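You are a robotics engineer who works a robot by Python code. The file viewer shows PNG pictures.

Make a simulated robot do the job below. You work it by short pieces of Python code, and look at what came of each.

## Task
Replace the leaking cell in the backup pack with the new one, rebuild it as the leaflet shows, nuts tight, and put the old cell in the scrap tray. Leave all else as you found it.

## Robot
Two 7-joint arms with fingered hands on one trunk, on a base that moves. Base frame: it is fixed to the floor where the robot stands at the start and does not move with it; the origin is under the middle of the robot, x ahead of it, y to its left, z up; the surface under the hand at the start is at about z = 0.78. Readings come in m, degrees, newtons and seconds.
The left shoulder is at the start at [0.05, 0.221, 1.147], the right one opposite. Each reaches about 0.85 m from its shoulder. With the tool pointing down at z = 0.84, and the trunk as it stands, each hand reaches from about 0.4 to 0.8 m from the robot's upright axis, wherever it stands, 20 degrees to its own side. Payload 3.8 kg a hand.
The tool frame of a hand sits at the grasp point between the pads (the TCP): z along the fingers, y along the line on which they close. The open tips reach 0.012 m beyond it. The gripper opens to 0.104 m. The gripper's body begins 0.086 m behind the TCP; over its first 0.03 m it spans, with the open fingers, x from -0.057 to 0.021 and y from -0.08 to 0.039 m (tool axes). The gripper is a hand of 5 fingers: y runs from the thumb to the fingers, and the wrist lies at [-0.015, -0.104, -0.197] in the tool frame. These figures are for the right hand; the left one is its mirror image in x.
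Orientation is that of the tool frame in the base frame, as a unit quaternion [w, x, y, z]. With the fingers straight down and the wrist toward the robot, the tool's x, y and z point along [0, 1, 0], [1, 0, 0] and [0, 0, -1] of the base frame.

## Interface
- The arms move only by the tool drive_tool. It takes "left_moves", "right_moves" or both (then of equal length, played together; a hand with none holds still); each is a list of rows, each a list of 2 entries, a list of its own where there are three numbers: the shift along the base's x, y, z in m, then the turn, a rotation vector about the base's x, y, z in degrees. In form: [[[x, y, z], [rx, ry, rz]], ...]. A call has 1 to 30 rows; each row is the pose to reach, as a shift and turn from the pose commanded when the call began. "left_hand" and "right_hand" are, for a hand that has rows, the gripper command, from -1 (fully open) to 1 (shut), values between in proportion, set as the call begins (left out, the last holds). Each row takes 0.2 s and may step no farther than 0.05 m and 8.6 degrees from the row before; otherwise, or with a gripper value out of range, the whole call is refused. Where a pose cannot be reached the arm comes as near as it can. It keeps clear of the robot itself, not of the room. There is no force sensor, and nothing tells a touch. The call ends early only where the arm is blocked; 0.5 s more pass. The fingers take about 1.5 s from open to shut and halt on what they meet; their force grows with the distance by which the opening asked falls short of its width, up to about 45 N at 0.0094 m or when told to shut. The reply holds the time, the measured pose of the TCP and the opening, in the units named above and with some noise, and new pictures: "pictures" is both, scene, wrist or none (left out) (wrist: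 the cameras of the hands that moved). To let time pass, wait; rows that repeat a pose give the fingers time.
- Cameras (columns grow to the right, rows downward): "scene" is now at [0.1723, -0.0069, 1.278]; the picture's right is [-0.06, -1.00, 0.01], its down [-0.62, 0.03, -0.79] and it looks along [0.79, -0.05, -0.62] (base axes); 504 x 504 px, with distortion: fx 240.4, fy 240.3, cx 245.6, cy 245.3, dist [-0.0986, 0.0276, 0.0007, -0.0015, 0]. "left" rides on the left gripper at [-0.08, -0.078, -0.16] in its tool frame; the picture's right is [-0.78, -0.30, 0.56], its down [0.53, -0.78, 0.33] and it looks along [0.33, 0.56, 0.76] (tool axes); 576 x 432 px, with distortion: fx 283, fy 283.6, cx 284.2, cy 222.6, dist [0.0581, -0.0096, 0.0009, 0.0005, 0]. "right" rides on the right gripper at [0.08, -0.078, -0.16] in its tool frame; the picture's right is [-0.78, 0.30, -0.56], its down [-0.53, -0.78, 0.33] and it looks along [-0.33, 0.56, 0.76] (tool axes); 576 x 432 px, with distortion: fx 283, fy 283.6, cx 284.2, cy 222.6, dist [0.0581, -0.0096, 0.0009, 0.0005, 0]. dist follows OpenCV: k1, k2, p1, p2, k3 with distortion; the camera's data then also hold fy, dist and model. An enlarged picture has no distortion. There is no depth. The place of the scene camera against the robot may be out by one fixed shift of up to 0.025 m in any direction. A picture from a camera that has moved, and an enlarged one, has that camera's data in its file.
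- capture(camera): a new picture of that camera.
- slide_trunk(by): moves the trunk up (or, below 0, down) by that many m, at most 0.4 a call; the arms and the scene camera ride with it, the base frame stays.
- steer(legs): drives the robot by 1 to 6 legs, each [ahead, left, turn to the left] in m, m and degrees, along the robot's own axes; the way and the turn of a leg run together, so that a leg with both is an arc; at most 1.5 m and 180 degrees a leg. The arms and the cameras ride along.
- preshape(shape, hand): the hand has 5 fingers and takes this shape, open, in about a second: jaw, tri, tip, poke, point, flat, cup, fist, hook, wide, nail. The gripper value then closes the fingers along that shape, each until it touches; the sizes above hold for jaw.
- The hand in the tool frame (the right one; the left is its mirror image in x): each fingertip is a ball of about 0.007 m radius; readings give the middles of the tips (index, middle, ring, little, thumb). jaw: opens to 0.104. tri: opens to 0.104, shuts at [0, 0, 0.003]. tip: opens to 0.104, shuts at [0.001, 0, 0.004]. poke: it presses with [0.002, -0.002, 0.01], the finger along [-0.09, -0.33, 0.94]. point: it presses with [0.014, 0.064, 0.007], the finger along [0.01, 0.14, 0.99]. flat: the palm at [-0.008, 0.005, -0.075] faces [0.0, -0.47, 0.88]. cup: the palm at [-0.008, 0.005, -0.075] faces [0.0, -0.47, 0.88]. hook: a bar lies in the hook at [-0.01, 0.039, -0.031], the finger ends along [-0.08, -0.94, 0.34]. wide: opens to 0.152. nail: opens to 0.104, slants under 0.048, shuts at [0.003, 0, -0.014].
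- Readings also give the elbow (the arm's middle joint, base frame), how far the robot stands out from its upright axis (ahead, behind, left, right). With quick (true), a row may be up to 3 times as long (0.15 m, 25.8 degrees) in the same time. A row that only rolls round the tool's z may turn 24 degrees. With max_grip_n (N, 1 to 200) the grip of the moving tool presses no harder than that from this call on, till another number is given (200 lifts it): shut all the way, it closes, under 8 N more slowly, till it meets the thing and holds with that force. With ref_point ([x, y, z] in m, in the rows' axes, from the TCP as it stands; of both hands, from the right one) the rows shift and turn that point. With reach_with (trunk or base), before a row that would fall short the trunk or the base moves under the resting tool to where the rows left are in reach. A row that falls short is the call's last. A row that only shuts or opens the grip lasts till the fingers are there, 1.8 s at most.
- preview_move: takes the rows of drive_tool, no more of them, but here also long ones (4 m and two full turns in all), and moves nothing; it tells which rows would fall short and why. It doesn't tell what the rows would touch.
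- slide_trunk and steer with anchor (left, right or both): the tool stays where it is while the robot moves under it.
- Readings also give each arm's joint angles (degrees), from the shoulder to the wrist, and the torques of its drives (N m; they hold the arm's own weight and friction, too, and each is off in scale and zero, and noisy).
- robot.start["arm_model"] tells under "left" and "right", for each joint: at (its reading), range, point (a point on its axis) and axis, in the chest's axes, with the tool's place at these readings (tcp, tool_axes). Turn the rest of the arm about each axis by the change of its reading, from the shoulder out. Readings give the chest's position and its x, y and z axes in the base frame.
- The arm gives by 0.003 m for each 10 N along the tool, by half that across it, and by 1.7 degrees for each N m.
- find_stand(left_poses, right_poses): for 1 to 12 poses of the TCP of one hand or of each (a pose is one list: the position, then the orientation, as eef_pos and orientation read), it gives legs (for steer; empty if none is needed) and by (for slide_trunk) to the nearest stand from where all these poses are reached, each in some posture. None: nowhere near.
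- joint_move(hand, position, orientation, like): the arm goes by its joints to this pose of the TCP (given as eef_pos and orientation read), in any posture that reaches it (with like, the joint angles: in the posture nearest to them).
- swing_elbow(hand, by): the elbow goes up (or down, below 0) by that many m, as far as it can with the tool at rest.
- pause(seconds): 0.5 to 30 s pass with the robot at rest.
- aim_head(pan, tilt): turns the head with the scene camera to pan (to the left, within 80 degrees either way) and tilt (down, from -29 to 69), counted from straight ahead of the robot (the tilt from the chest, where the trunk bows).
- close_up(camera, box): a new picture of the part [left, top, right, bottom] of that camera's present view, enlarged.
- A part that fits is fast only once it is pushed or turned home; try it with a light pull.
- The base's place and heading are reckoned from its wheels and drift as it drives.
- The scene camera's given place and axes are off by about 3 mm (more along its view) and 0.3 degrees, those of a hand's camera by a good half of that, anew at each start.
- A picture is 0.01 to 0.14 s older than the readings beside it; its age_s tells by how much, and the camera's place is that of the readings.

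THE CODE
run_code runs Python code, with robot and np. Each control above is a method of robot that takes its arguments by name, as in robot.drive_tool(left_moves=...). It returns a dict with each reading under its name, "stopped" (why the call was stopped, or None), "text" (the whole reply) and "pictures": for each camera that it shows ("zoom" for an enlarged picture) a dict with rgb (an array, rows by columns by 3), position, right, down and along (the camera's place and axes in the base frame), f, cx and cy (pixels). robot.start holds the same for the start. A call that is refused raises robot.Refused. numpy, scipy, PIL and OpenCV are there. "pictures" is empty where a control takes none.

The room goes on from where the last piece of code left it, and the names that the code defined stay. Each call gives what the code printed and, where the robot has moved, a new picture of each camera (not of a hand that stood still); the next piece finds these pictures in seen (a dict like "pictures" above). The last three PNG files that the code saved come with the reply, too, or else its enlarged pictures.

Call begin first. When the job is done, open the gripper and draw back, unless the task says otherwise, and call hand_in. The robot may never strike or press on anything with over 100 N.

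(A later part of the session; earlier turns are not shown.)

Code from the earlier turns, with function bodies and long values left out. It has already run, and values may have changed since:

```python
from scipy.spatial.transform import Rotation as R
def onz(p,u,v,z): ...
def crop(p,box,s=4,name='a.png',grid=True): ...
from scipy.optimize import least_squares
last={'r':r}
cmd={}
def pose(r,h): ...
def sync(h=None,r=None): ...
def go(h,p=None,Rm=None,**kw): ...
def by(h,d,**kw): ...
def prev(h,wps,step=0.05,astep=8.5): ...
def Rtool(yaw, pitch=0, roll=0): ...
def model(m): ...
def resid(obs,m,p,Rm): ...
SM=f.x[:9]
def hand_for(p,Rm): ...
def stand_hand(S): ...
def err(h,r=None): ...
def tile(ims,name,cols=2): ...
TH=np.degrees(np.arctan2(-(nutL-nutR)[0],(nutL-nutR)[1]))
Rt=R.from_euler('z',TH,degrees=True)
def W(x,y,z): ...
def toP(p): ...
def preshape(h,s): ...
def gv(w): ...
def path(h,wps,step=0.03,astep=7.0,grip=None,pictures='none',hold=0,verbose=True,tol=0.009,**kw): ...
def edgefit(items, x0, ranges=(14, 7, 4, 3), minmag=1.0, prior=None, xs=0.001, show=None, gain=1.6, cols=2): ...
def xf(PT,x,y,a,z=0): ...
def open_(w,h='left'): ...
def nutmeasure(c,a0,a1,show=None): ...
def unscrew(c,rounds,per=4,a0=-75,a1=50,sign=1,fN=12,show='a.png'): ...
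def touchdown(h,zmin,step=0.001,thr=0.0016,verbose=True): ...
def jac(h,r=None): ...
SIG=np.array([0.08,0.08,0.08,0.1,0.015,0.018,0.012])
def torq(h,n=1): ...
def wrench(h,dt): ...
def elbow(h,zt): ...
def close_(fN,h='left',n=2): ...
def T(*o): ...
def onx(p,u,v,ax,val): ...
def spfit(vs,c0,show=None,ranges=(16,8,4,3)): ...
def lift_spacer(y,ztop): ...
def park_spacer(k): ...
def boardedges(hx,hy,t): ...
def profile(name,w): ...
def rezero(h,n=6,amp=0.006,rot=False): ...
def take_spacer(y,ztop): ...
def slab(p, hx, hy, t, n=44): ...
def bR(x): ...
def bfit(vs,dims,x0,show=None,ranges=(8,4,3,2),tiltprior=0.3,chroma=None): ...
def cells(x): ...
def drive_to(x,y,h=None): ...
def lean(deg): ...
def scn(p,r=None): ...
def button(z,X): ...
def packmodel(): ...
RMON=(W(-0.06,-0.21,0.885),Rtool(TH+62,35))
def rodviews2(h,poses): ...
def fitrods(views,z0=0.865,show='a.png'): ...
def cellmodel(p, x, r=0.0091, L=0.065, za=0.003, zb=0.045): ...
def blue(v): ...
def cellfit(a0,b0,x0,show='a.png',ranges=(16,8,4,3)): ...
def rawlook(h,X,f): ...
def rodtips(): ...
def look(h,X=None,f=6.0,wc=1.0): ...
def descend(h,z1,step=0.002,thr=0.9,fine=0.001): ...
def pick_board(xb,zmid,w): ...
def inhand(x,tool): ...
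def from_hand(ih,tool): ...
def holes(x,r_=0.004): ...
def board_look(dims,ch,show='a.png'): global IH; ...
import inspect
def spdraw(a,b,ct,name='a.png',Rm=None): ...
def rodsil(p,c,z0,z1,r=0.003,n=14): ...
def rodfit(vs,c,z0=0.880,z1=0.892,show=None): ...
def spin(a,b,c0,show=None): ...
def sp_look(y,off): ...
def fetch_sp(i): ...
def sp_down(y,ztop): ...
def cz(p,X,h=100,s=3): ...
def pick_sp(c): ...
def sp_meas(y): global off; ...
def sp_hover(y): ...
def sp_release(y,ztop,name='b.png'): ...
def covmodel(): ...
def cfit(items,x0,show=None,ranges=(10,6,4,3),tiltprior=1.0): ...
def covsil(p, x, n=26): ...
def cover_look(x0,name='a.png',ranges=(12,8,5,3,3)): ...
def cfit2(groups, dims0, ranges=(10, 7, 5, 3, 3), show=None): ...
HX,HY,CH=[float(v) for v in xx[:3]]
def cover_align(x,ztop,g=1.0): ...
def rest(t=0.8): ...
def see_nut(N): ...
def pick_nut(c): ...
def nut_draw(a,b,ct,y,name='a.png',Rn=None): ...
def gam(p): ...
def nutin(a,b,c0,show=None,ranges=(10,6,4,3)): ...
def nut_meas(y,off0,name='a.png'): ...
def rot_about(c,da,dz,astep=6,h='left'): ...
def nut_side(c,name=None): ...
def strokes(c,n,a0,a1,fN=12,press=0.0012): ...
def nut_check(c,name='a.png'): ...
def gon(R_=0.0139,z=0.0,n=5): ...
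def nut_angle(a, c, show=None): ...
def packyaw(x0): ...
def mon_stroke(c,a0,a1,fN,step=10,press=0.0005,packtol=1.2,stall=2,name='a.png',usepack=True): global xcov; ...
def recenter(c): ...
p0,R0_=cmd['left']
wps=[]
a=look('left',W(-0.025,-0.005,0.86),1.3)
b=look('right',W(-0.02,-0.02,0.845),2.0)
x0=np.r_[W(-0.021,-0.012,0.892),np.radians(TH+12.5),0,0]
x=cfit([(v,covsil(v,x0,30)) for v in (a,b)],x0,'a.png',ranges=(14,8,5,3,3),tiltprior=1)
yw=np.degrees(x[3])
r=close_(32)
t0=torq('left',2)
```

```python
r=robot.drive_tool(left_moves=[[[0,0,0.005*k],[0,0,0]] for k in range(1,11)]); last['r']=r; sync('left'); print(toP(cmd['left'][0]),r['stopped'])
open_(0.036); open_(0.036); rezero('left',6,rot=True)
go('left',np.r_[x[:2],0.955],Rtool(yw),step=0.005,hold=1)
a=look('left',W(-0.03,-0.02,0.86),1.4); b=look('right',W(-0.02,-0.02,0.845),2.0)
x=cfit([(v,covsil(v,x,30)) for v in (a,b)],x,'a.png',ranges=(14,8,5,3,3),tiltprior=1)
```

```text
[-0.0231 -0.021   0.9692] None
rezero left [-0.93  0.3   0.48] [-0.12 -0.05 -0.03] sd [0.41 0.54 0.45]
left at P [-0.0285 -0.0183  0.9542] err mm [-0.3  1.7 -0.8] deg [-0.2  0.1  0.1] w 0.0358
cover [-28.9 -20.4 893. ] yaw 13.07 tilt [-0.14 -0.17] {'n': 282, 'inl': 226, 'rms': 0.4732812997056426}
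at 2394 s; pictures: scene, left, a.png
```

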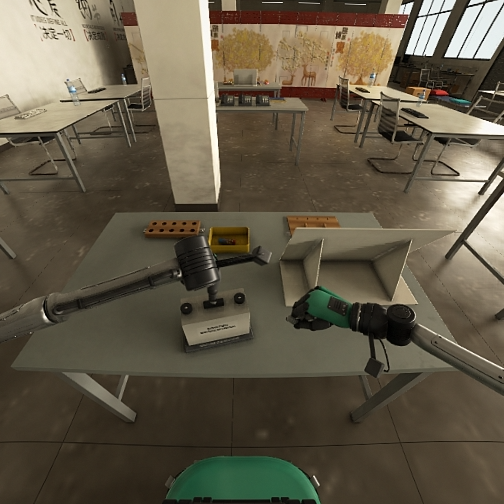

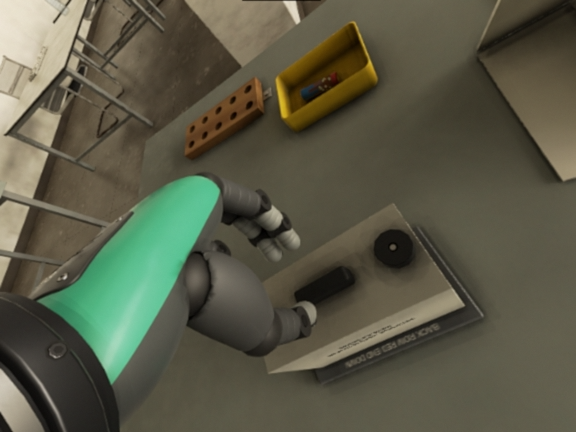

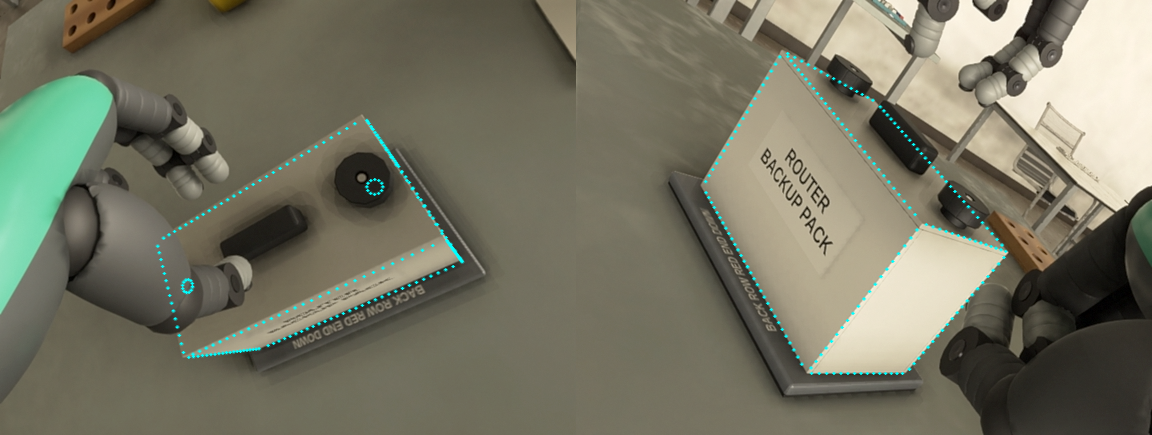

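```python
x=np.r_[W(-0.0284,-0.0201,0.8928),np.radians(TH+13.5),0,0]; yw=TH+13.5
preshape('left','jaw')
go('left',np.r_[x[:2],0.93],Rtool(yw),grip=-1,step=0.005,hold=4)
go('left',np.r_[x[:2],0.905],step=0.005,verbose=False)
o=descend('left',0.878,step=0.005,fine=0.0025)
r=close_(20); print(r['left_width'],np.round(np.array(r['left_fingertips'])*1e3,1).tolist(),np.round(err('left')*1e3,1))
def fz_(t0):
    dt=torq('left')-t0; J=jac('left'); return float(np.linalg.lstsq(J[:3].T/np.maximum(SIG,0.05)[:,None],dt/np.maximum(SIG,0.05),rcond=None)[0][2])
t0=torq('left',2)
if r['left_width']>0.06 and abs(err('left')[2])<0.006:
  for i in range(6):
    r=by('left',[0,0,0.002],step=0.001,verbose=False)
    print(round(cmd['left'][0][2]*1e3,1),np.round(err('left')*1e3,1),round(fz_(t0),1),r['left_width'])
a=look('left',W(-0.025,-0.015,0.86),1.2); b=look('right',W(-0.02,-0.02,0.845),2.0)
x0=x.copy(); x0[2]+=0.003
x1=cfit([(v,covsil(v,x0,30)) for v in (a,b)],x0,'a.png',ranges=(14,8,5,3,3),tiltprior=0.1)
```

```text
left at P [-0.0285 -0.0194  0.9303] err mm [-0.   0.7  0.3] deg [-0.   0.2 -0.1] w 0.0961
[(899.5, -0.6, -0.7), (894.5, 0.4, -1.5), (889.5, -0.0, -0.6), (884.5, -0.4, -1.0), (879.5, 0.2, -1.8), (878.0, 0.4, -0.1)]
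0.069 [[-5.6, 37.4, 4.3], [11.1, 38.1, 4.0], [28.5, 38.6, -0.2], [42.5, 42.0, -11.8], [-0.2, -48.9, 3.2]] [5.  0.8 2.8]
880.0 [2.2 0.4 2.4] 1.3 0.0676
882.0 [2.2 0.8 2. ] 1.3 0.0657
884.0 [ 2.8 -0.8  0.3] 2.7 0.0657
886.0 [3.1 0.6 0.6] 4.6 0.0658
888.0 [1.9 0.4 0.3] 5.9 0.0657
890.0 [ 2.4  1.1 -2.4] 7.8 0.0658
cover [-30.2 -21.1 893.2] yaw 13.35 tilt [-0.15 -0.25] {'n': 266, 'inl': 226, 'rms': 0.435506550638529}
at 2410 s; pictures: scene, left, a.png
```

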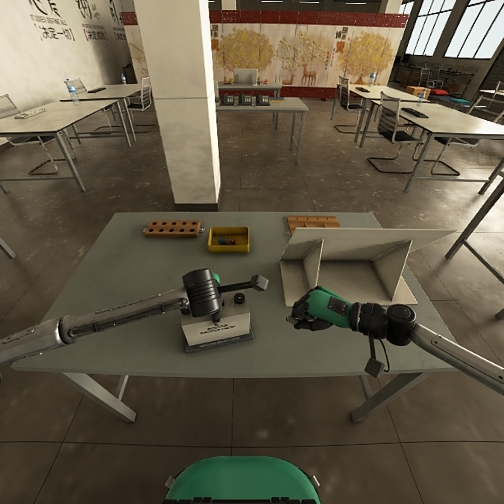

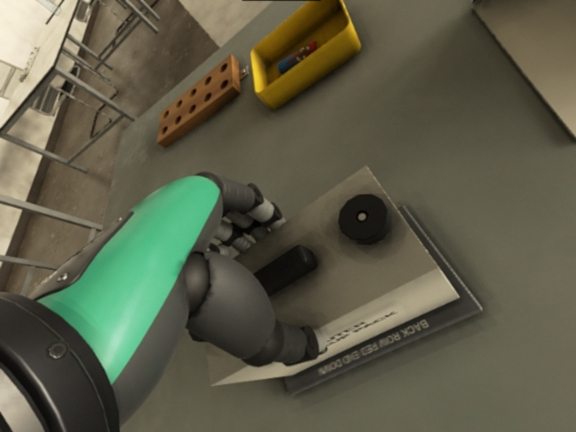

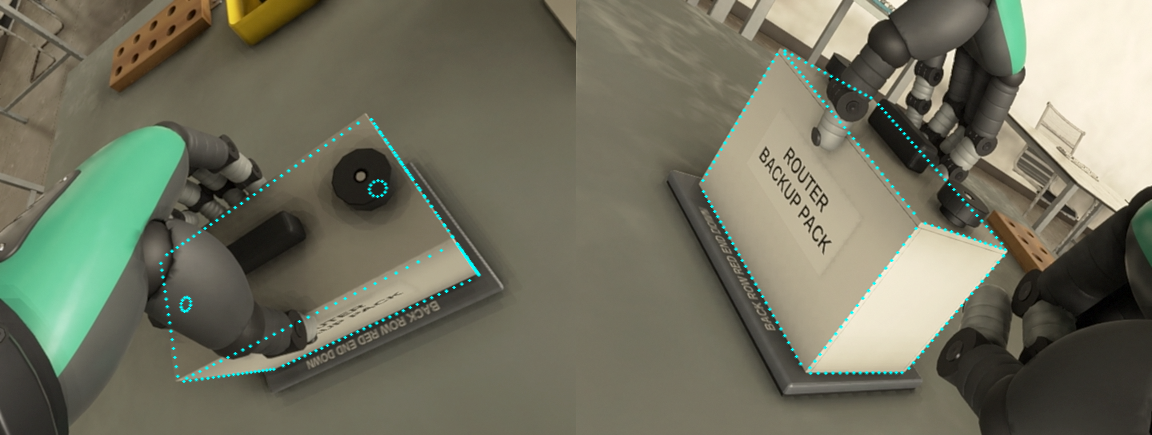

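```python
go('left',cmd['left'][0]+Rt.apply([-0.002,0,0])+[0,0,-0.005],step=0.002)
open_(0.085); open_(0.104)
go('left',cmd['left'][0]+[0,0,0.08],step=0.008,hold=1)
a=look('left',W(-0.03,-0.02,0.86),1.4); b=look('right',W(-0.02,-0.02,0.845),2.0)
x=cfit([(v,covsil(v,x,30)) for v in (a,b)],x,'b.png',ranges=(14,8,5,3,3),tiltprior=1)
r=preshape('left','fist'); print(np.round(np.array(r['left_fingertips'])*1e3,1).tolist())
print(prev('left',[(W(-0.11,0.02,0.97),Rtool(TH+5,30)),(W(-0.11,0.02,0.80),Rtool(TH+5,30)),(W(-0.05,0.02,0.80),Rtool(TH,30))]))
```

```text
left at P [-0.0288 -0.0194  0.8872] err mm [1.7 0.5 2.2] deg [-0.1 -0.2 -0.3] w 0.0659
left at P [-0.0302 -0.0202  0.9643] err mm [ 0.2 -0.1 -0.7] deg [-0.2  0.3 -0.3] w 0.0948
cover [-30.9 -20.8 892.9] yaw 15.13 tilt [0.03 0.05] {'n': 235, 'inl': 190, 'rms': 0.4811041006443661}
[[-5.6, -5.4, -56.4], [10.0, -8.3, -52.0], [25.4, -10.8, -57.1], [37.7, -11.1, -60.2], [-20.6, 21.1, -20.4]]
every row is in reach
left fingertips at the last pose, as now bent (base frame): [[0.494, -0.061, 0.845], [0.496, -0.045, 0.841], [0.492, -0.029, 0.843], [0.491, -0.016, 0.848], [0.534, -0.079, 0.827]]
at 2422 s; pictures: scene, left, b.png
```

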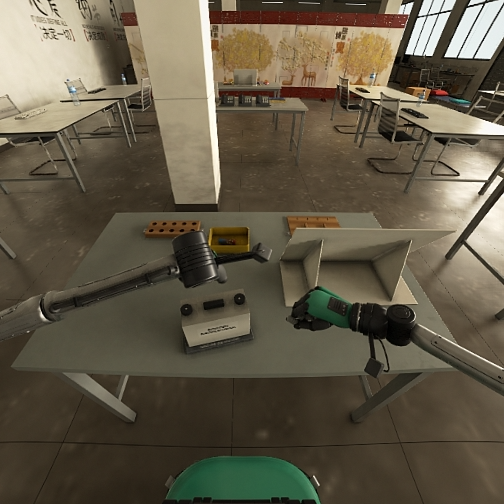

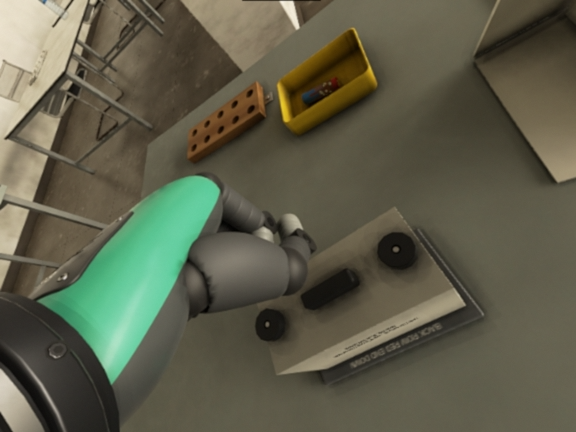

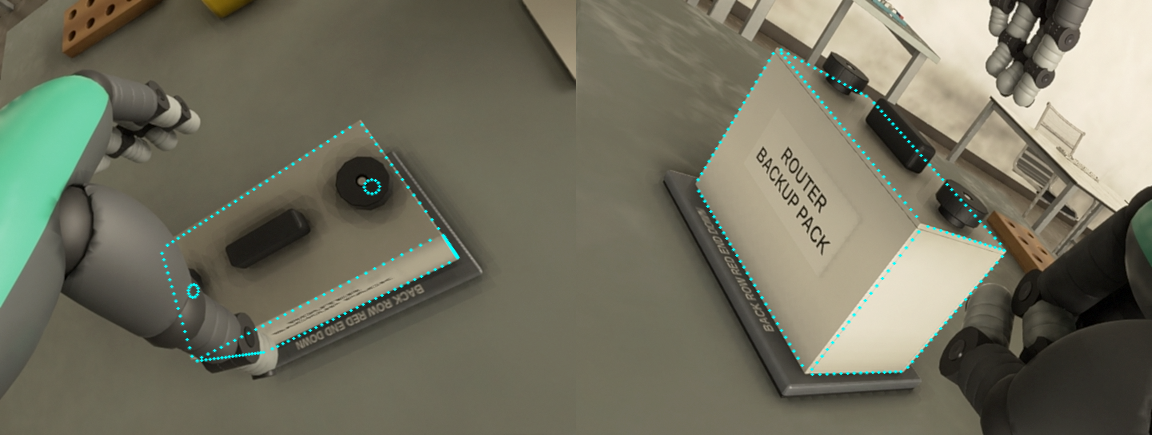

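```python
def PK(x,px,py,z): return np.r_[x[:2]+R.from_euler('z',x[3]).apply([px,py,0])[:2],z]
yw=np.degrees(x[3])
wps=[(PK(x,-0.095,0.036,0.97),Rtool(yw,25)),(PK(x,-0.095,0.036,0.83),Rtool(yw,25))]
print(prev('left',wps+[(PK(x,-0.095,0.036,0.79),Rtool(yw,25))]))
path('left',wps,step=0.02,hold=1)
print(last['r']['left_joint angles'],last['r']['left_elbow'])
b=look('right',PK(x,-0.07,0.04,0.84),2.5); tile([b],'a.png',1)
```

```text
every row is in reach
left fingertips at the last pose, as now bent (base frame): [[0.416, -0.092, 0.838], [0.413, -0.077, 0.833], [0.405, -0.063, 0.837], [0.401, -0.05, 0.841], [0.457, -0.1, 0.817]]
left at P [-0.132  -0.0086  0.829 ] err mm [ 0.2  2.3 -1. ] deg [0.  0.2 0. ] w 0.0
[40.9, 33.9, -100.5, 112.7, -24.7, -96.4, 110.1] [0.2782, 0.2136, 1.07]
at 2426 s; pictures: scene, left, a.png
```

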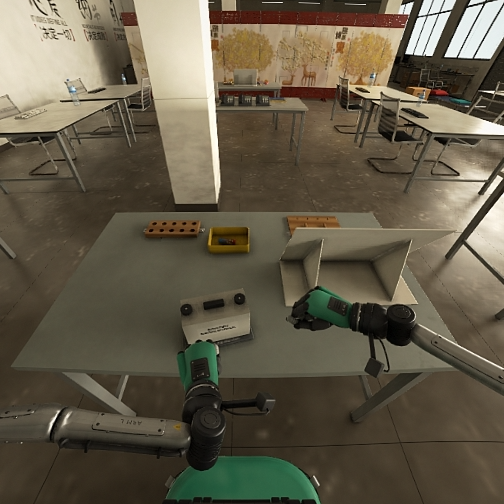

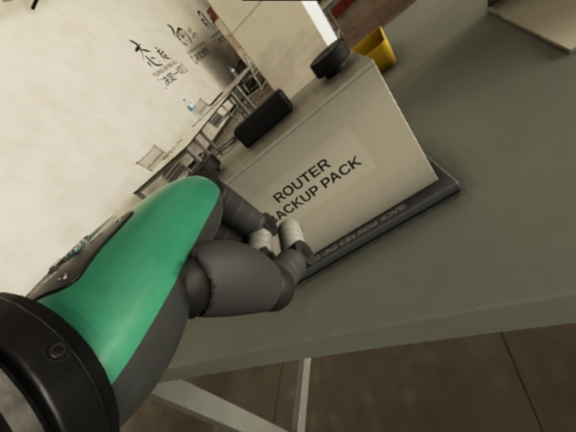

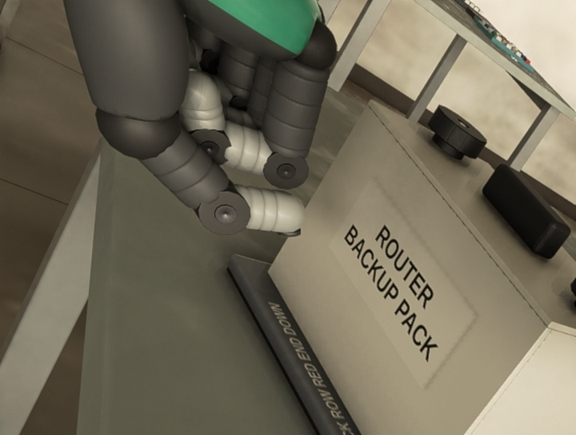

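```python
def tipw(h='left',i=4):
    p,Rm=pose(last['r'],h); return p+Rm.apply(last['r'][h+'_fingertips'][i])
def inpack(x,P_): return np.r_[R.from_euler('z',-x[3]).apply(np.r_[P_[:2]-x[:2],0])[:2],P_[2]]
def packpose(x0,show=None,tilt=True):
    b=look('right',np.r_[x0[:2],0.845]+Rt.apply([0,-0.02,0]),2.0)
    base=covsil(b,x0,30)
    def fn(x): M=bR(x).as_matrix(); return base[0]@M.T+x[:3],base[1]@M.T
    xx,info=edgefit([(b,fn,0)],x0,xs=[1e-3]*3+[1e-2]*3,ranges=(14,9,5,3,3),minmag=1.5,show=show,gain=1.0,prior=lambda x:np.r_[np.degrees(x[4:6])*1.0,(x[2]-0.8928)*2e3])
    return xx,info
TGT=np.r_[W(0,-0.001,0.8928),np.radians(TH-0.5),0,0]
go('left',PK(x,-0.085,0.088,0.83),step=0.015,verbose=False)
go('left',PK(x,-0.085,0.088,0.80),step=0.01,verbose=False)
o=descend('left',0.791,step=0.003,fine=0.003)
print(np.round(inpack(x,tipw())*1e3,1))
gap=-HX-0.007-inpack(x,tipw())[0]
by('left',R.from_euler('z',x[3]).apply([gap-0.001,0,0]),step=0.004)
for k in range(5):
    cp=inpack(x,tipw()); d=PK(TGT,-HX-0.007,cp[1],0)-PK(x,-HX-0.007,cp[1],0); d[2]=0
    r=by('left',d/np.linalg.norm(d)*0.005,step=0.0025,verbose=False)
    x,info=packpose(x,'a.png')
    print(np.round(toP(x[:3])*1e3,1),round(np.degrees(x[3])-TH,2),np.round(np.degrees(x[4:]),2),info['inl'],'thumb',np.round(inpack(x,tipw())*1e3,1),'err',np.round(err('left')*1e3,1),np.round(np.array(r['left_fingertips'][4])*1e3))
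    if np.abs(np.degrees(x[4:])).max()>1.5 or np.linalg.norm(err('left'))>0.006: break
```

```text
[(796.5, 0.5, 0.2), (793.5, -1.0, -0.1), (791.0, -0.1, 0.0)]
[-75.5  68.6 815.9]
left at P [-0.1051  0.0507  0.7901] err mm [ 2.2  0.9 -0.9] deg [-0.   0.3 -0.2] w 0.0
[-31.9 -22.  893.6] 14.04 [ 0.01 -0.03] 141 thumb [-46.5  70.4 816.5] err [-2.5  0.3  1.3] [-20.  16. -19.]
[-30.9 -21.8 892.4] 11.72 [-0.   -1.52] 123 thumb [-44.8  71.2 815.6] err [-1.5  1.3  0.3] [-20.  16. -19.]
at 2434 s; pictures: scene, left, a.png
```

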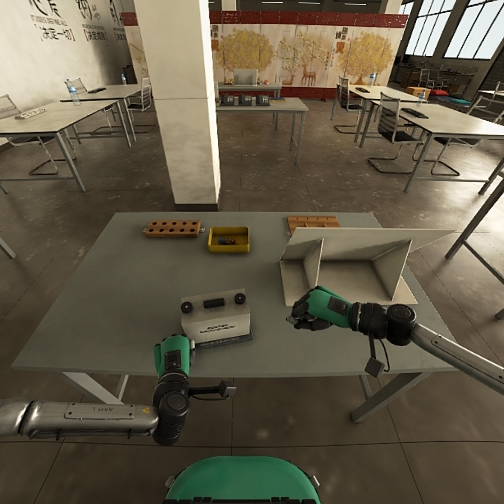

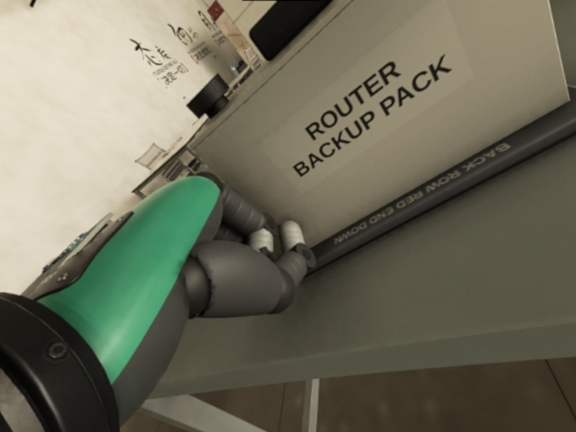

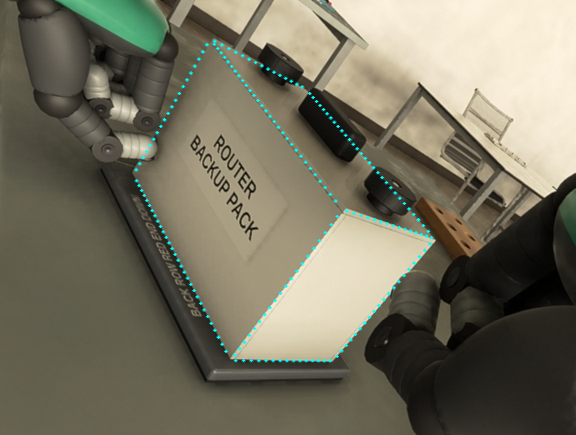

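```python
def bottom(x): return np.r_[(x[:3]+bR(x).apply([0,0,0]))[:2]]
def retreat(x,d=0.008): by('left',R.from_euler('z',x[3]).apply([-d,0,0]),step=0.004,verbose=False)
def place_thumb(x,yc,gap=0.006):
    cp=inpack(x,tipw()); by('left',R.from_euler('z',x[3]).apply([-HX-0.007-gap-cp[0],yc-cp[1],0]),step=0.008,verbose=False,hold=1)
retreat(x,0.012)
x[4:]=0; x,info=packpose(x,'b.png'); print(np.round(toP(x[:3])*1e3,1),round(np.degrees(x[3])-TH,2),np.round(np.degrees(x[4:]),2),info['inl'])
place_thumb(x,0.012)
by('left',R.from_euler('z',x[3]).apply([0.006,0,0]),step=0.003,verbose=False)
for k in range(4):
    cp=inpack(x,tipw()); d=PK(TGT,-HX-0.007,cp[1],0)-PK(x,-HX-0.007,cp[1],0); d[2]=0
    r=by('left',d/np.linalg.norm(d)*0.005,step=0.0025,verbose=False)
    x,info=packpose(x,'a.png')
    print(np.round(toP(x[:3])*1e3,1),round(np.degrees(x[3])-TH,2),np.round(np.degrees(x[4:]),2),info['inl'],'thumb',np.round(inpack(x,tipw())*1e3,1),'err',np.round(err('left')*1e3,1),np.round(np.array(r['left_fingertips'][4])*1e3))
    if np.abs(np.degrees(x[4:])).max()>2.5 or np.linalg.norm(err('left'))>0.007: break
```

```text
[-30.8 -21.8 892.4] 11.54 [-0.01 -1.48] 126
[-29.5 -22.1 893.1] 11.3 [-0.07 -0.15] 127 thumb [-44.2  14.4 816.1] err [-0.4  1.   0.7] [-20.  17. -19.]
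[-28.5 -22.4 893.3] 11.33 [-0.09 -0.18] 131 thumb [-46.2  17.6 816.3] err [-4.   0.   1.6] [-20.  15. -19.]
[-23.6 -21.6 893.2] 9.77 [-0.08 -0.21] 117 thumb [-45.2  19.3 814.4] err [-1.5  0.2 -0.4] [-20.  15. -19.]
[-18.  -22.2 893.2] 9.08 [-0.02 -0.3 ] 109 thumb [-44.4  22.5 816.3] err [-0.5 -0.5  1.1] [-20.  17. -19.]
at 2441 s; pictures: scene, left, b.png, a.png
```

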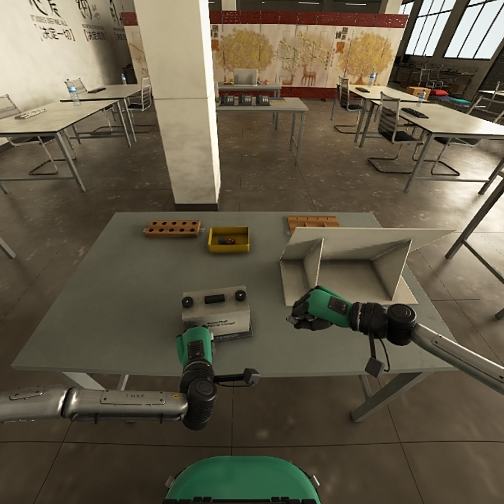

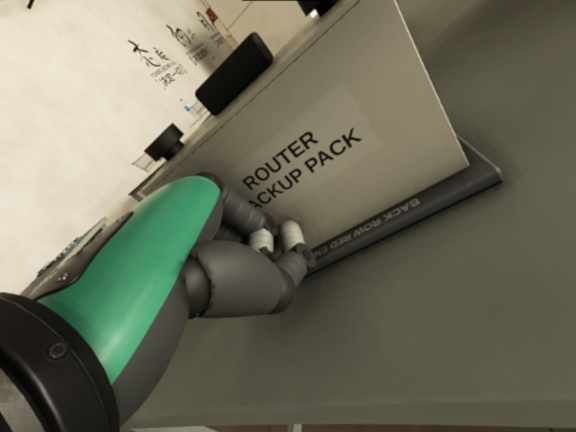

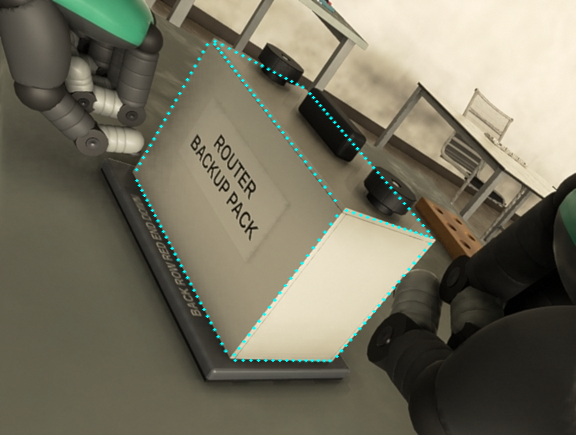

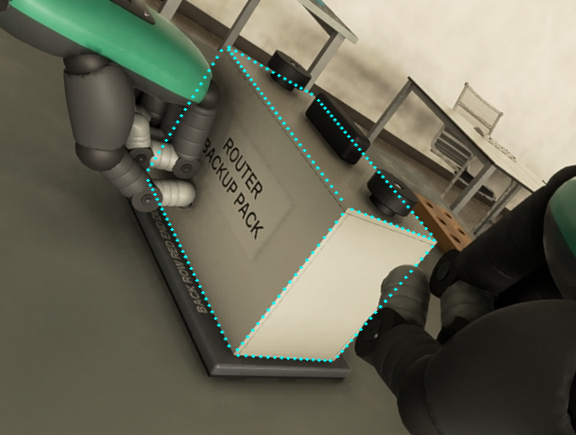

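```python
for k in range(9):
    dx=Rt.inv().apply(TGT[:3]-x[:3])[0]; dth=TGT[3]-x[3]
    if dx<0.0015 and abs(np.degrees(dth))<1.5: break
    if dx<-0.004: break
    yc=float(np.clip(0.062**2*(-dth)/max(dx,0.001),-0.06,0.068)); cp=inpack(x,tipw())
    if abs(yc-cp[1])>0.009:
        retreat(x,0.009); place_thumb(x,yc,0.005); by('left',R.from_euler('z',x[3]).apply([0.007,0,0]),step=0.003,verbose=False)
    r=by('left',R.from_euler('z',x[3]).apply([0.004,0,0]),step=0.002,verbose=False)
    x[4:]=0; x,info=packpose(x,'a.png')
    print(round(yc*1e3),np.round(toP(x[:3])*1e3,1),round(np.degrees(x[3])-TH,2),np.round(np.degrees(x[4:]),2),info['inl'],'thumb',np.round(inpack(x,tipw())*1e3,1),'err',np.round(err('left')*1e3,1))
    if np.abs(np.degrees(x[4:])).max()>2.5 or np.linalg.norm(err('left'))>0.007 or info['inl']<70: break
retreat(x,0.03)
x[4:]=0; x,info=packpose(x,'a.png'); print(np.round(toP(x[:3])*1e3,1),round(np.degrees(x[3])-TH,2),np.round(np.degrees(x[4:]),2),info['inl'])
```

```text
36 [-16.7 -22.5 893.2] 8.89 [-0.03 -0.33] 110 thumb [-46.1  36.4 815.3] err [-2.6  1.6  0.5]
38 [-16.5 -22.1 893.1] 8.76 [-0.11 -0.29] 120 thumb [-44.8  33.  815.2] err [-3.3 -0.4  1. ]
38 [-13.7 -22.  893.2] 7.69 [-0.06 -0.36] 114 thumb [-44.3  35.7 816.2] err [-3.6  0.2  1.5]
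40 [ -9.4 -22.  893.1] 6.28 [-0.11 -0.3 ] 112 thumb [-44.4  34.9 816.7] err [-3.4  0.8  1.3]
48 [ -7.7 -22.4 892.8] 5.89 [-0.07 -0.25] 118 thumb [-45.3  50.4 815.6] err [-2.8  2.3  0.2]
55 [-12.  -28.7 896.7] 5.51 [ 2.15 -3.17] 82 thumb [-36.   54.4 816.1] err [-2.1  0.6  0.6]
[ -5.7 -22.7 893.2] 4.5 [-0.04 -0.14] 133
at 2454 s; pictures: scene, left, a.png
```

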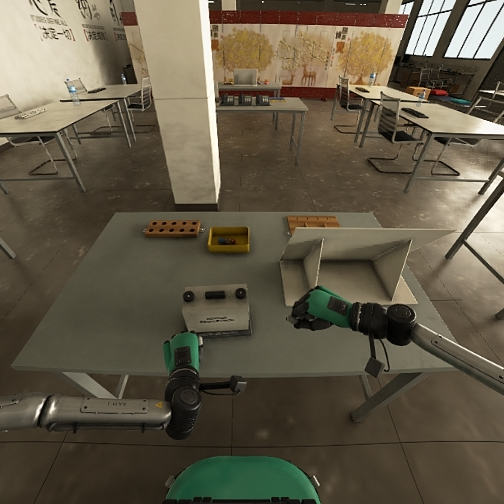

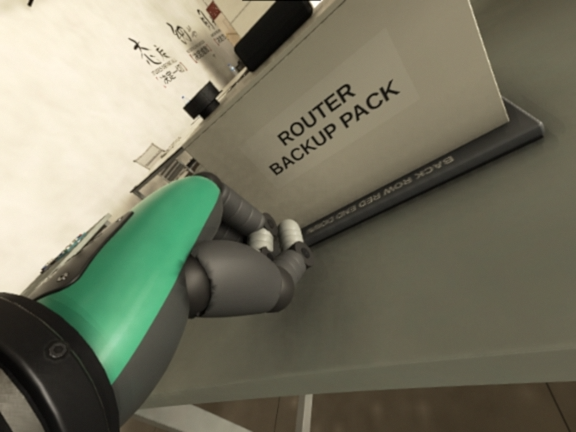

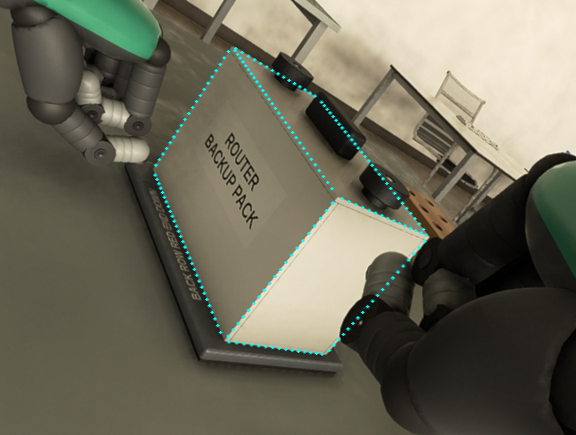

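```python
place_thumb(x,0.066,0.004)
r=by('left',R.from_euler('z',x[3]).apply([0.004+0.0105,0,0]),step=0.002,verbose=False)
retreat(x,0.035)
x[3]-=np.radians(3.5); x[:3]+=Rt.apply([0.003,0,0]); x[4:]=0
x,info=packpose(x,'b.png'); print(np.round(toP(x[:3])*1e3,1),round(np.degrees(x[3])-TH,2),np.round(np.degrees(x[4:]),2),info['inl'])
go('left',cmd['left'][0]+[0,0,0.17],step=0.02,verbose=False)
go('left',W(0.0,0.06,0.99),Rtool(TH+5),step=0.02,hold=1)
a=look('left',W(0,-0.06,0.85),1.3); sc=scn()
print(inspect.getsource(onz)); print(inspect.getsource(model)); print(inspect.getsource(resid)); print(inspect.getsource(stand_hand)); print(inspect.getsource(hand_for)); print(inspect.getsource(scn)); print(SM)
tile([a],'a.png',1)
```

```text
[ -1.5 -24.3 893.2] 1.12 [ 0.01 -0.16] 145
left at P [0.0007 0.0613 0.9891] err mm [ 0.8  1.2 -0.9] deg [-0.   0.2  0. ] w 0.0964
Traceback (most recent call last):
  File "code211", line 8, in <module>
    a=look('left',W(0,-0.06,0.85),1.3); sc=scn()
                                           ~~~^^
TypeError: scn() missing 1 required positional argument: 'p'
at 2463 s; pictures: scene, left, b.png
```

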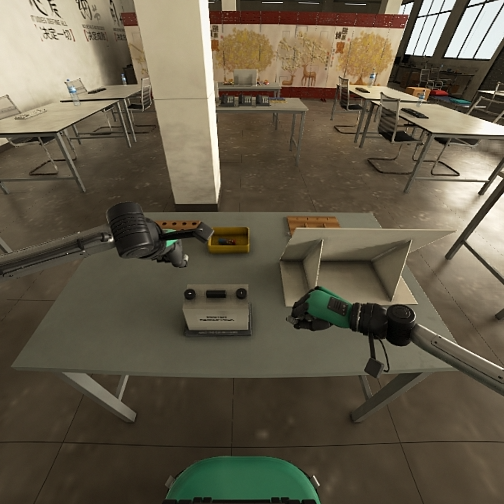

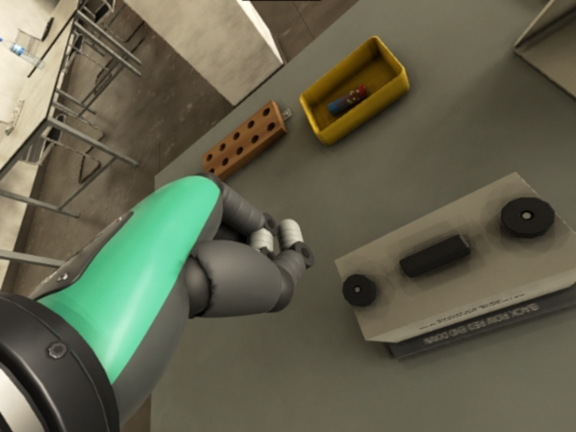

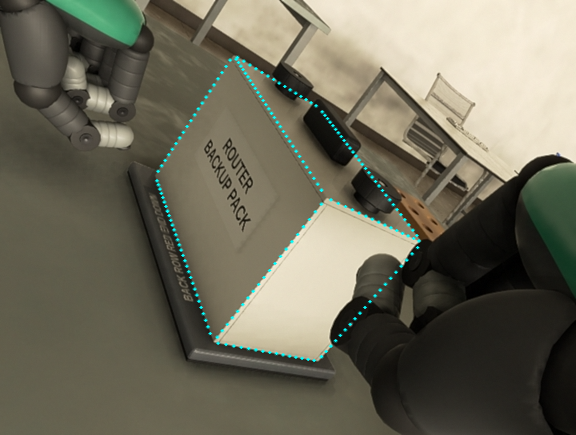

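```python
print(SM)
sc=robot.capture(camera='scene')['pictures']['scene']
crop(sc,(260,200,480,360),5,'a.png')
```

```text
[0.4285 0.1938 0.0425 0.2668 0.0866 0.3444 0.0128 0.0729 0.2065]
at 2463 s; pictures: a.png
```

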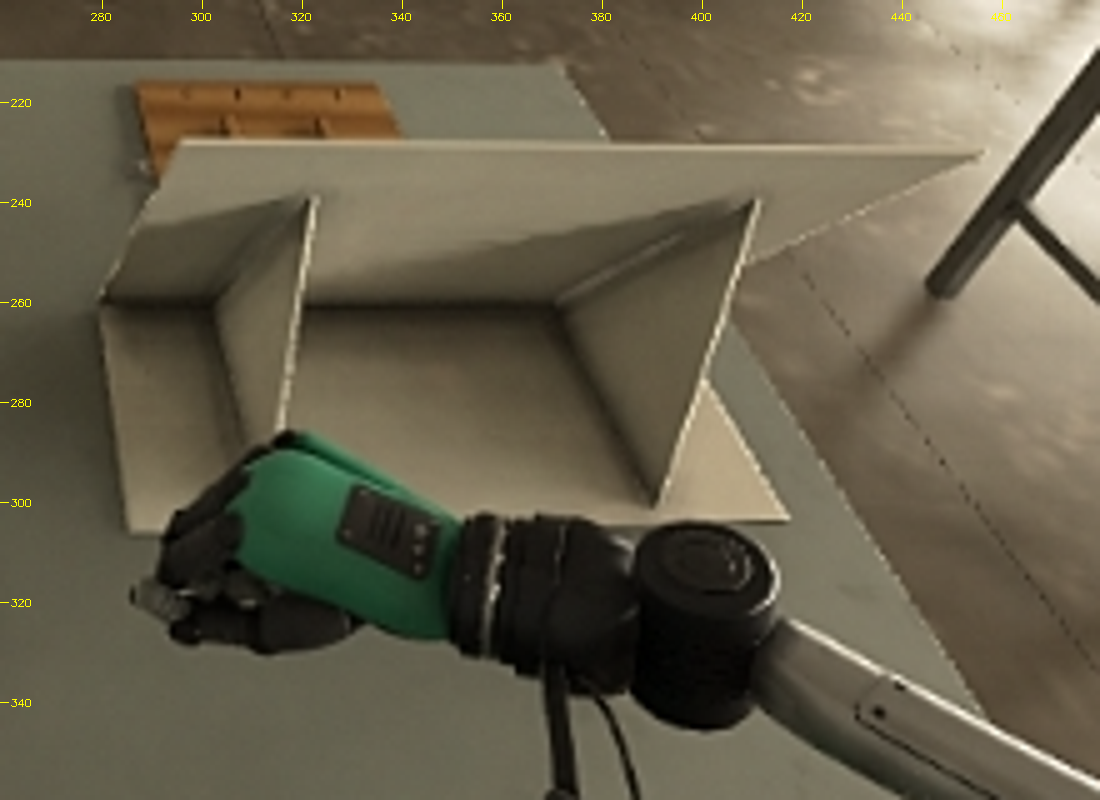

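```python
def standfit(obs,p0,yaw0,free=False):
    def F(v): return resid(obs,SM,v[:3],R.from_euler('z',v[3])*(R.from_rotvec([v[4],v[5],0]) if free else R.identity()))
    f=least_squares(F,np.r_[p0,yaw0,0,0]); v=f.x
    print('stand',np.round(toP(v[:3]),4),'yaw',round(np.degrees(v[3])-TH,2),np.round(np.degrees(v[4:]),2),'res',np.round(np.abs(f.fun).max(),2))
    return v[:3],R.from_euler('z',v[3])*(R.from_rotvec([v[4],v[5],0]) if free else R.identity())
S_=scn(sc)
obs=[(S_,'backL',285.1,306.1),(S_,'backR',417.5,303.3),(S_,'frontL',279.1,259.3),(S_,'topL',295.5,227.7),(S_,'topR',456.5,229.7),(S_,'ribRb',390.5,300.5),(S_,'ribLt',322.5,239.5),(S_,'ribRt',411.1,239.9)]
ST=standfit(obs,W(0.05,-0.215,0.775),np.radians(TH))
print({k:np.round(toP(ST[0]+ST[1].apply(v)),3).tolist() for k,v in model(SM).items()})
RY=TH+58
wps=[(W(-0.02,-0.17,0.86),Rtool(RY,27)),(W(0.008,-0.155,0.82),Rtool(RY,25)),(W(0.008,-0.155,0.791),Rtool(RY,25)),(W(0.008,-0.105,0.791),Rtool(RY,25))]
print(prev('right',wps))
```

```text
stand [ 0.058  -0.2166  0.7681] yaw 0.02 [0. 0.] res 1.2
{'backL': [0.058, -0.217, 0.768], 'backR': [0.058, -0.645, 0.768], 'frontL': [0.252, -0.217, 0.768], 'topL': [0.101, -0.217, 1.035], 'topR': [0.101, -0.645, 1.035], 'ribLb': [0.071, -0.303, 0.768], 'ribRb': [0.071, -0.561, 0.768], 'ribLt': [0.131, -0.303, 0.975], 'ribRt': [0.131, -0.561, 0.975]}
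every row is in reach
right fingertips at the last pose, as now bent (base frame): [[0.553, -0.209, 0.842], [0.564, -0.219, 0.841], [0.573, -0.232, 0.844], [0.581, -0.24, 0.848], [0.564, -0.17, 0.816]]
at 2463 s; pictures: scene
```

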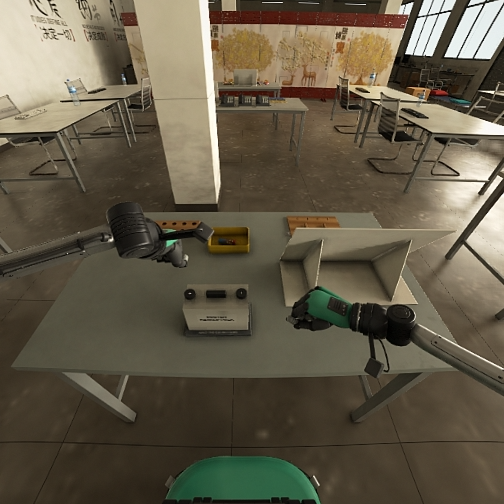

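```python
go('left',W(0.03,0.02,1.0),Rtool(TH+5),step=0.02,verbose=False)
path('right',wps[:2],step=0.015,astep=4,hold=1)
go('right',W(0.008,-0.155,0.798),step=0.005,verbose=False)
go('right',W(0.008,-0.155,0.792),step=0.003,hold=1)
def packposeL(x0,show=None):
    a=look('left',np.r_[x0[:2],0.86],1.7); base=covsil(a,x0,30)
    xx,info=edgefit([(a,lambda x:xf(base,x[0],x[1],x[2],x0[2]),0)],x0[[0,1,3]],xs=[1e-3,1e-3,1e-2],ranges=(14,9,5,3,3),minmag=1.5,show=show,gain=1.2)
    x1=x0.copy(); x1[[0,1,3]]=xx; x1[4:]=0; return x1,info
x[2]=0.8928; x[4:]=0
x,info=packposeL(x,'a.png'); print(np.round(toP(x[:3])*1e3,1),round(np.degrees(x[3])-TH,2),info,np.round(inpack(x,tipw('right'))*1e3,1))
```

```text
right at P [ 0.0083 -0.1549  0.8206] err mm [0.3 0.1 0.6] deg [ 0.3 -0.   0. ] w 0.0961
right at P [ 0.0076 -0.1548  0.7919] err mm [-0.4  0.2 -0.1] deg [ 0.3 -0.   0. ] w 0.0961
[  0.2 -22.7 892.8] 1.26 {'n': 119, 'inl': 79, 'rms': 0.3128571691590444} [  -6.7 -115.4  817.8]
at 2468 s; pictures: scene, right, left, a.png
```

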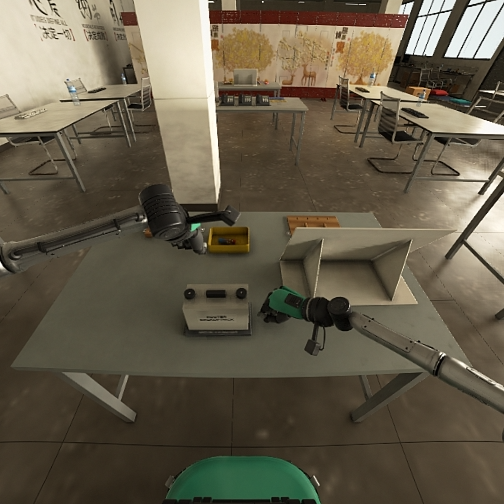

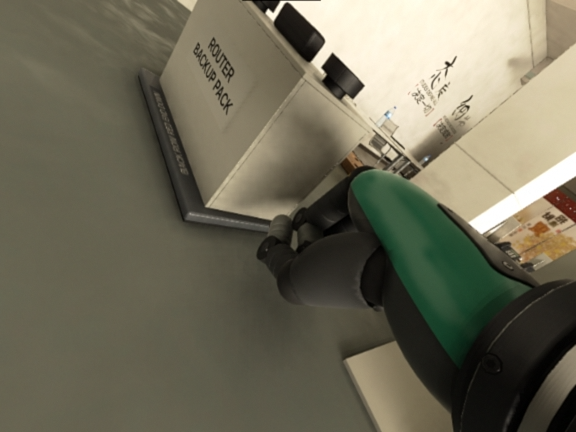

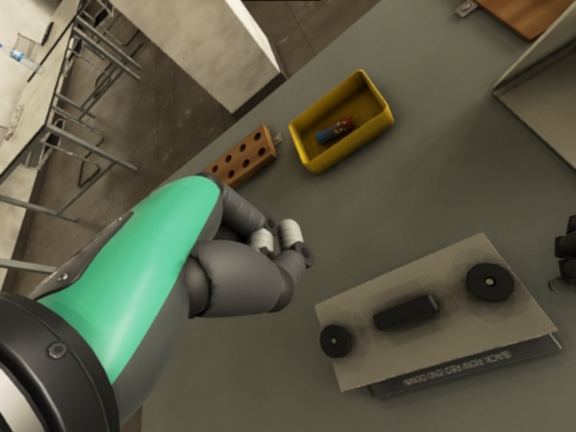

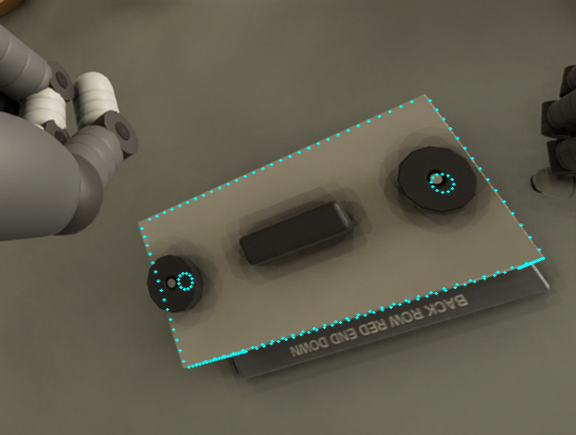

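```python
cp=inpack(x,tipw('right'))
by('right',R.from_euler('z',x[3]).apply([-0.004-cp[0],-HY-0.007-0.001-cp[1],0]),step=0.004)
for k in range(9):
    dy=Rt.inv().apply(TGT[:3]-x[:3])[1]
    if dy<0.002: break
    r=by('right',Rt.apply([0,min(0.004,dy),0]),step=0.002,verbose=False)
    x,info=packposeL(x,'a.png')
    print(np.round(toP(x[:3])*1e3,1),round(np.degrees(x[3])-TH,2),info['inl'],'thumb',np.round(inpack(x,tipw('right'))*1e3,1),'err',np.round(err('right')*1e3,1),np.round(np.array(r['right_fingertips'][4])*1e3))
    if abs(np.degrees(x[3])-TH)>4 or np.linalg.norm(err('right'))>0.007 or info['inl']<45: break
by('right',Rt.apply([-0.015,-0.03,0]),step=0.005)
x,info=packposeL(x,'a.png'); print(np.round(toP(x[:3])*1e3,1),round(np.degrees(x[3])-TH,2),info['inl'])
```

```text
right at P [ 0.0121 -0.1305  0.7931] err mm [ 1.8 -2.9  1.1] deg [ 0.4  0.1 -0.1] w 0.0961
[  0.5 -22.3 892.8] 1.28 85 thumb [ -2.9 -90.7 817.5] err [ 1.  -5.8  0.6] [ 19.  17. -19.]
[  0.5 -20.7 892.8] 1.19 86 thumb [ -4.5 -89.9 817. ] err [ 0.4 -6.5  0.6] [ 20.  16. -19.]
[ -0.3 -18.2 892.8] 0.35 75 thumb [ -1.9 -85.5 817.4] err [-0.3 -3.5  1. ] [ 18.  17. -19.]
[ -1.1 -18.1 892.8] -0.6 90 thumb [  1.2 -82.9 816.9] err [ 0.6 -4.5  1.1] [ 18.  16. -19.]
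[ -1.  -16.  892.8] -0.6 85 thumb [  1.  -83.1 817.6] err [ 0.4 -6.5  1.9] [ 18.  16. -19.]
[ -0.9 -17.8 892.8] -0.6 82 thumb [  0.2 -77.1 817.5] err [-0.1 -6.2  1.7] [ 18.  16. -19.]
[ -0.7 -14.5 892.8] -0.59 82 thumb [  0.4 -76.8 816.9] err [ 0.1 -6.5  1.1] [ 18.  16. -19.]
[ -0.6 -14.9 892.8] -0.62 80 thumb [ -0.1 -70.8 817.2] err [-0.  -5.1  1.4] [ 18.  16. -19.]
[ -0.7 -17.5 892.8] -0.77 78 thumb [ -0.6 -64.9 816.4] err [-0.8 -5.7  0.6] [ 18.  16. -19.]
right at P [-0.0053 -0.1218  0.7921] err mm [-0.4 -0.1  0.1] deg [ 0.2  0.  -0.1] w 0.0961
[ -0.6 -15.9 892.8] -0.77 71
at 2479 s; pictures: scene, right, a.png
```

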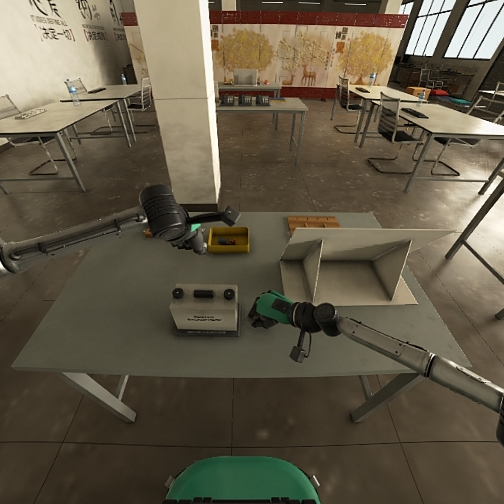

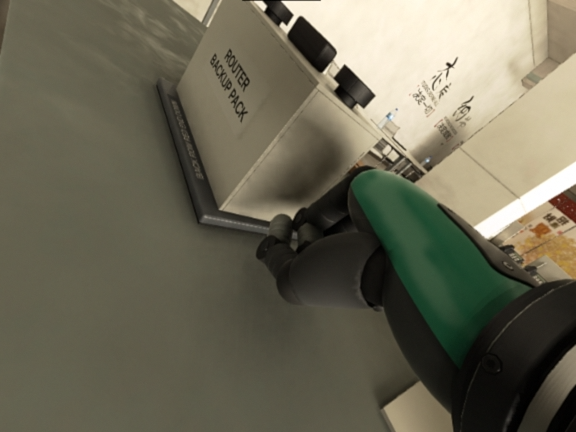

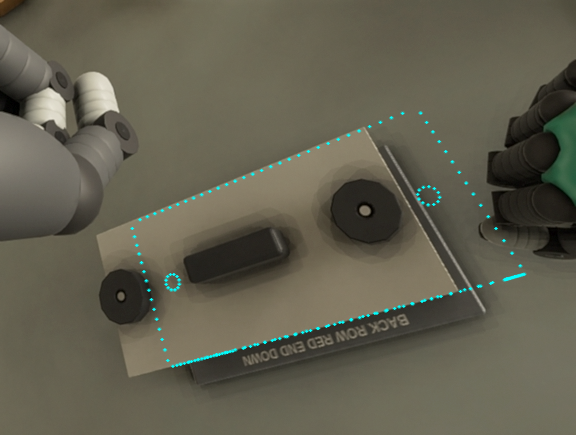

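```python
x0=np.r_[W(-0.001,0.009,0.8928),np.radians(TH-1.5),0,0]
path('right',[(W(-0.02,-0.17,0.86),Rtool(RY,27)),RMON],step=0.015,astep=4,hold=1)
go('left',W(0.0,0.0,0.97),Rtool(TH+5),step=0.02,verbose=False,hold=1)
a=look('left',W(-0.005,0.005,0.86),1.5); b=look('right',W(0,-0.01,0.845),2.0)
x=cfit([(v,covsil(v,x0,30)) for v in (a,b)],x0,'a.png',ranges=(14,9,5,3,3),tiltprior=1)
```

```text
right at P [-0.0603 -0.2108  0.8855] err mm [-0.5 -0.4  0.5] deg [ 0.  -0.1  0. ] w 0.0961
cover [ -0.2   8.5 891.5] yaw -0.82 tilt [-0.22  0.13] {'n': 297, 'inl': 245, 'rms': 0.48447290793085707}
at 2483 s; pictures: scene, right, left, a.png
```

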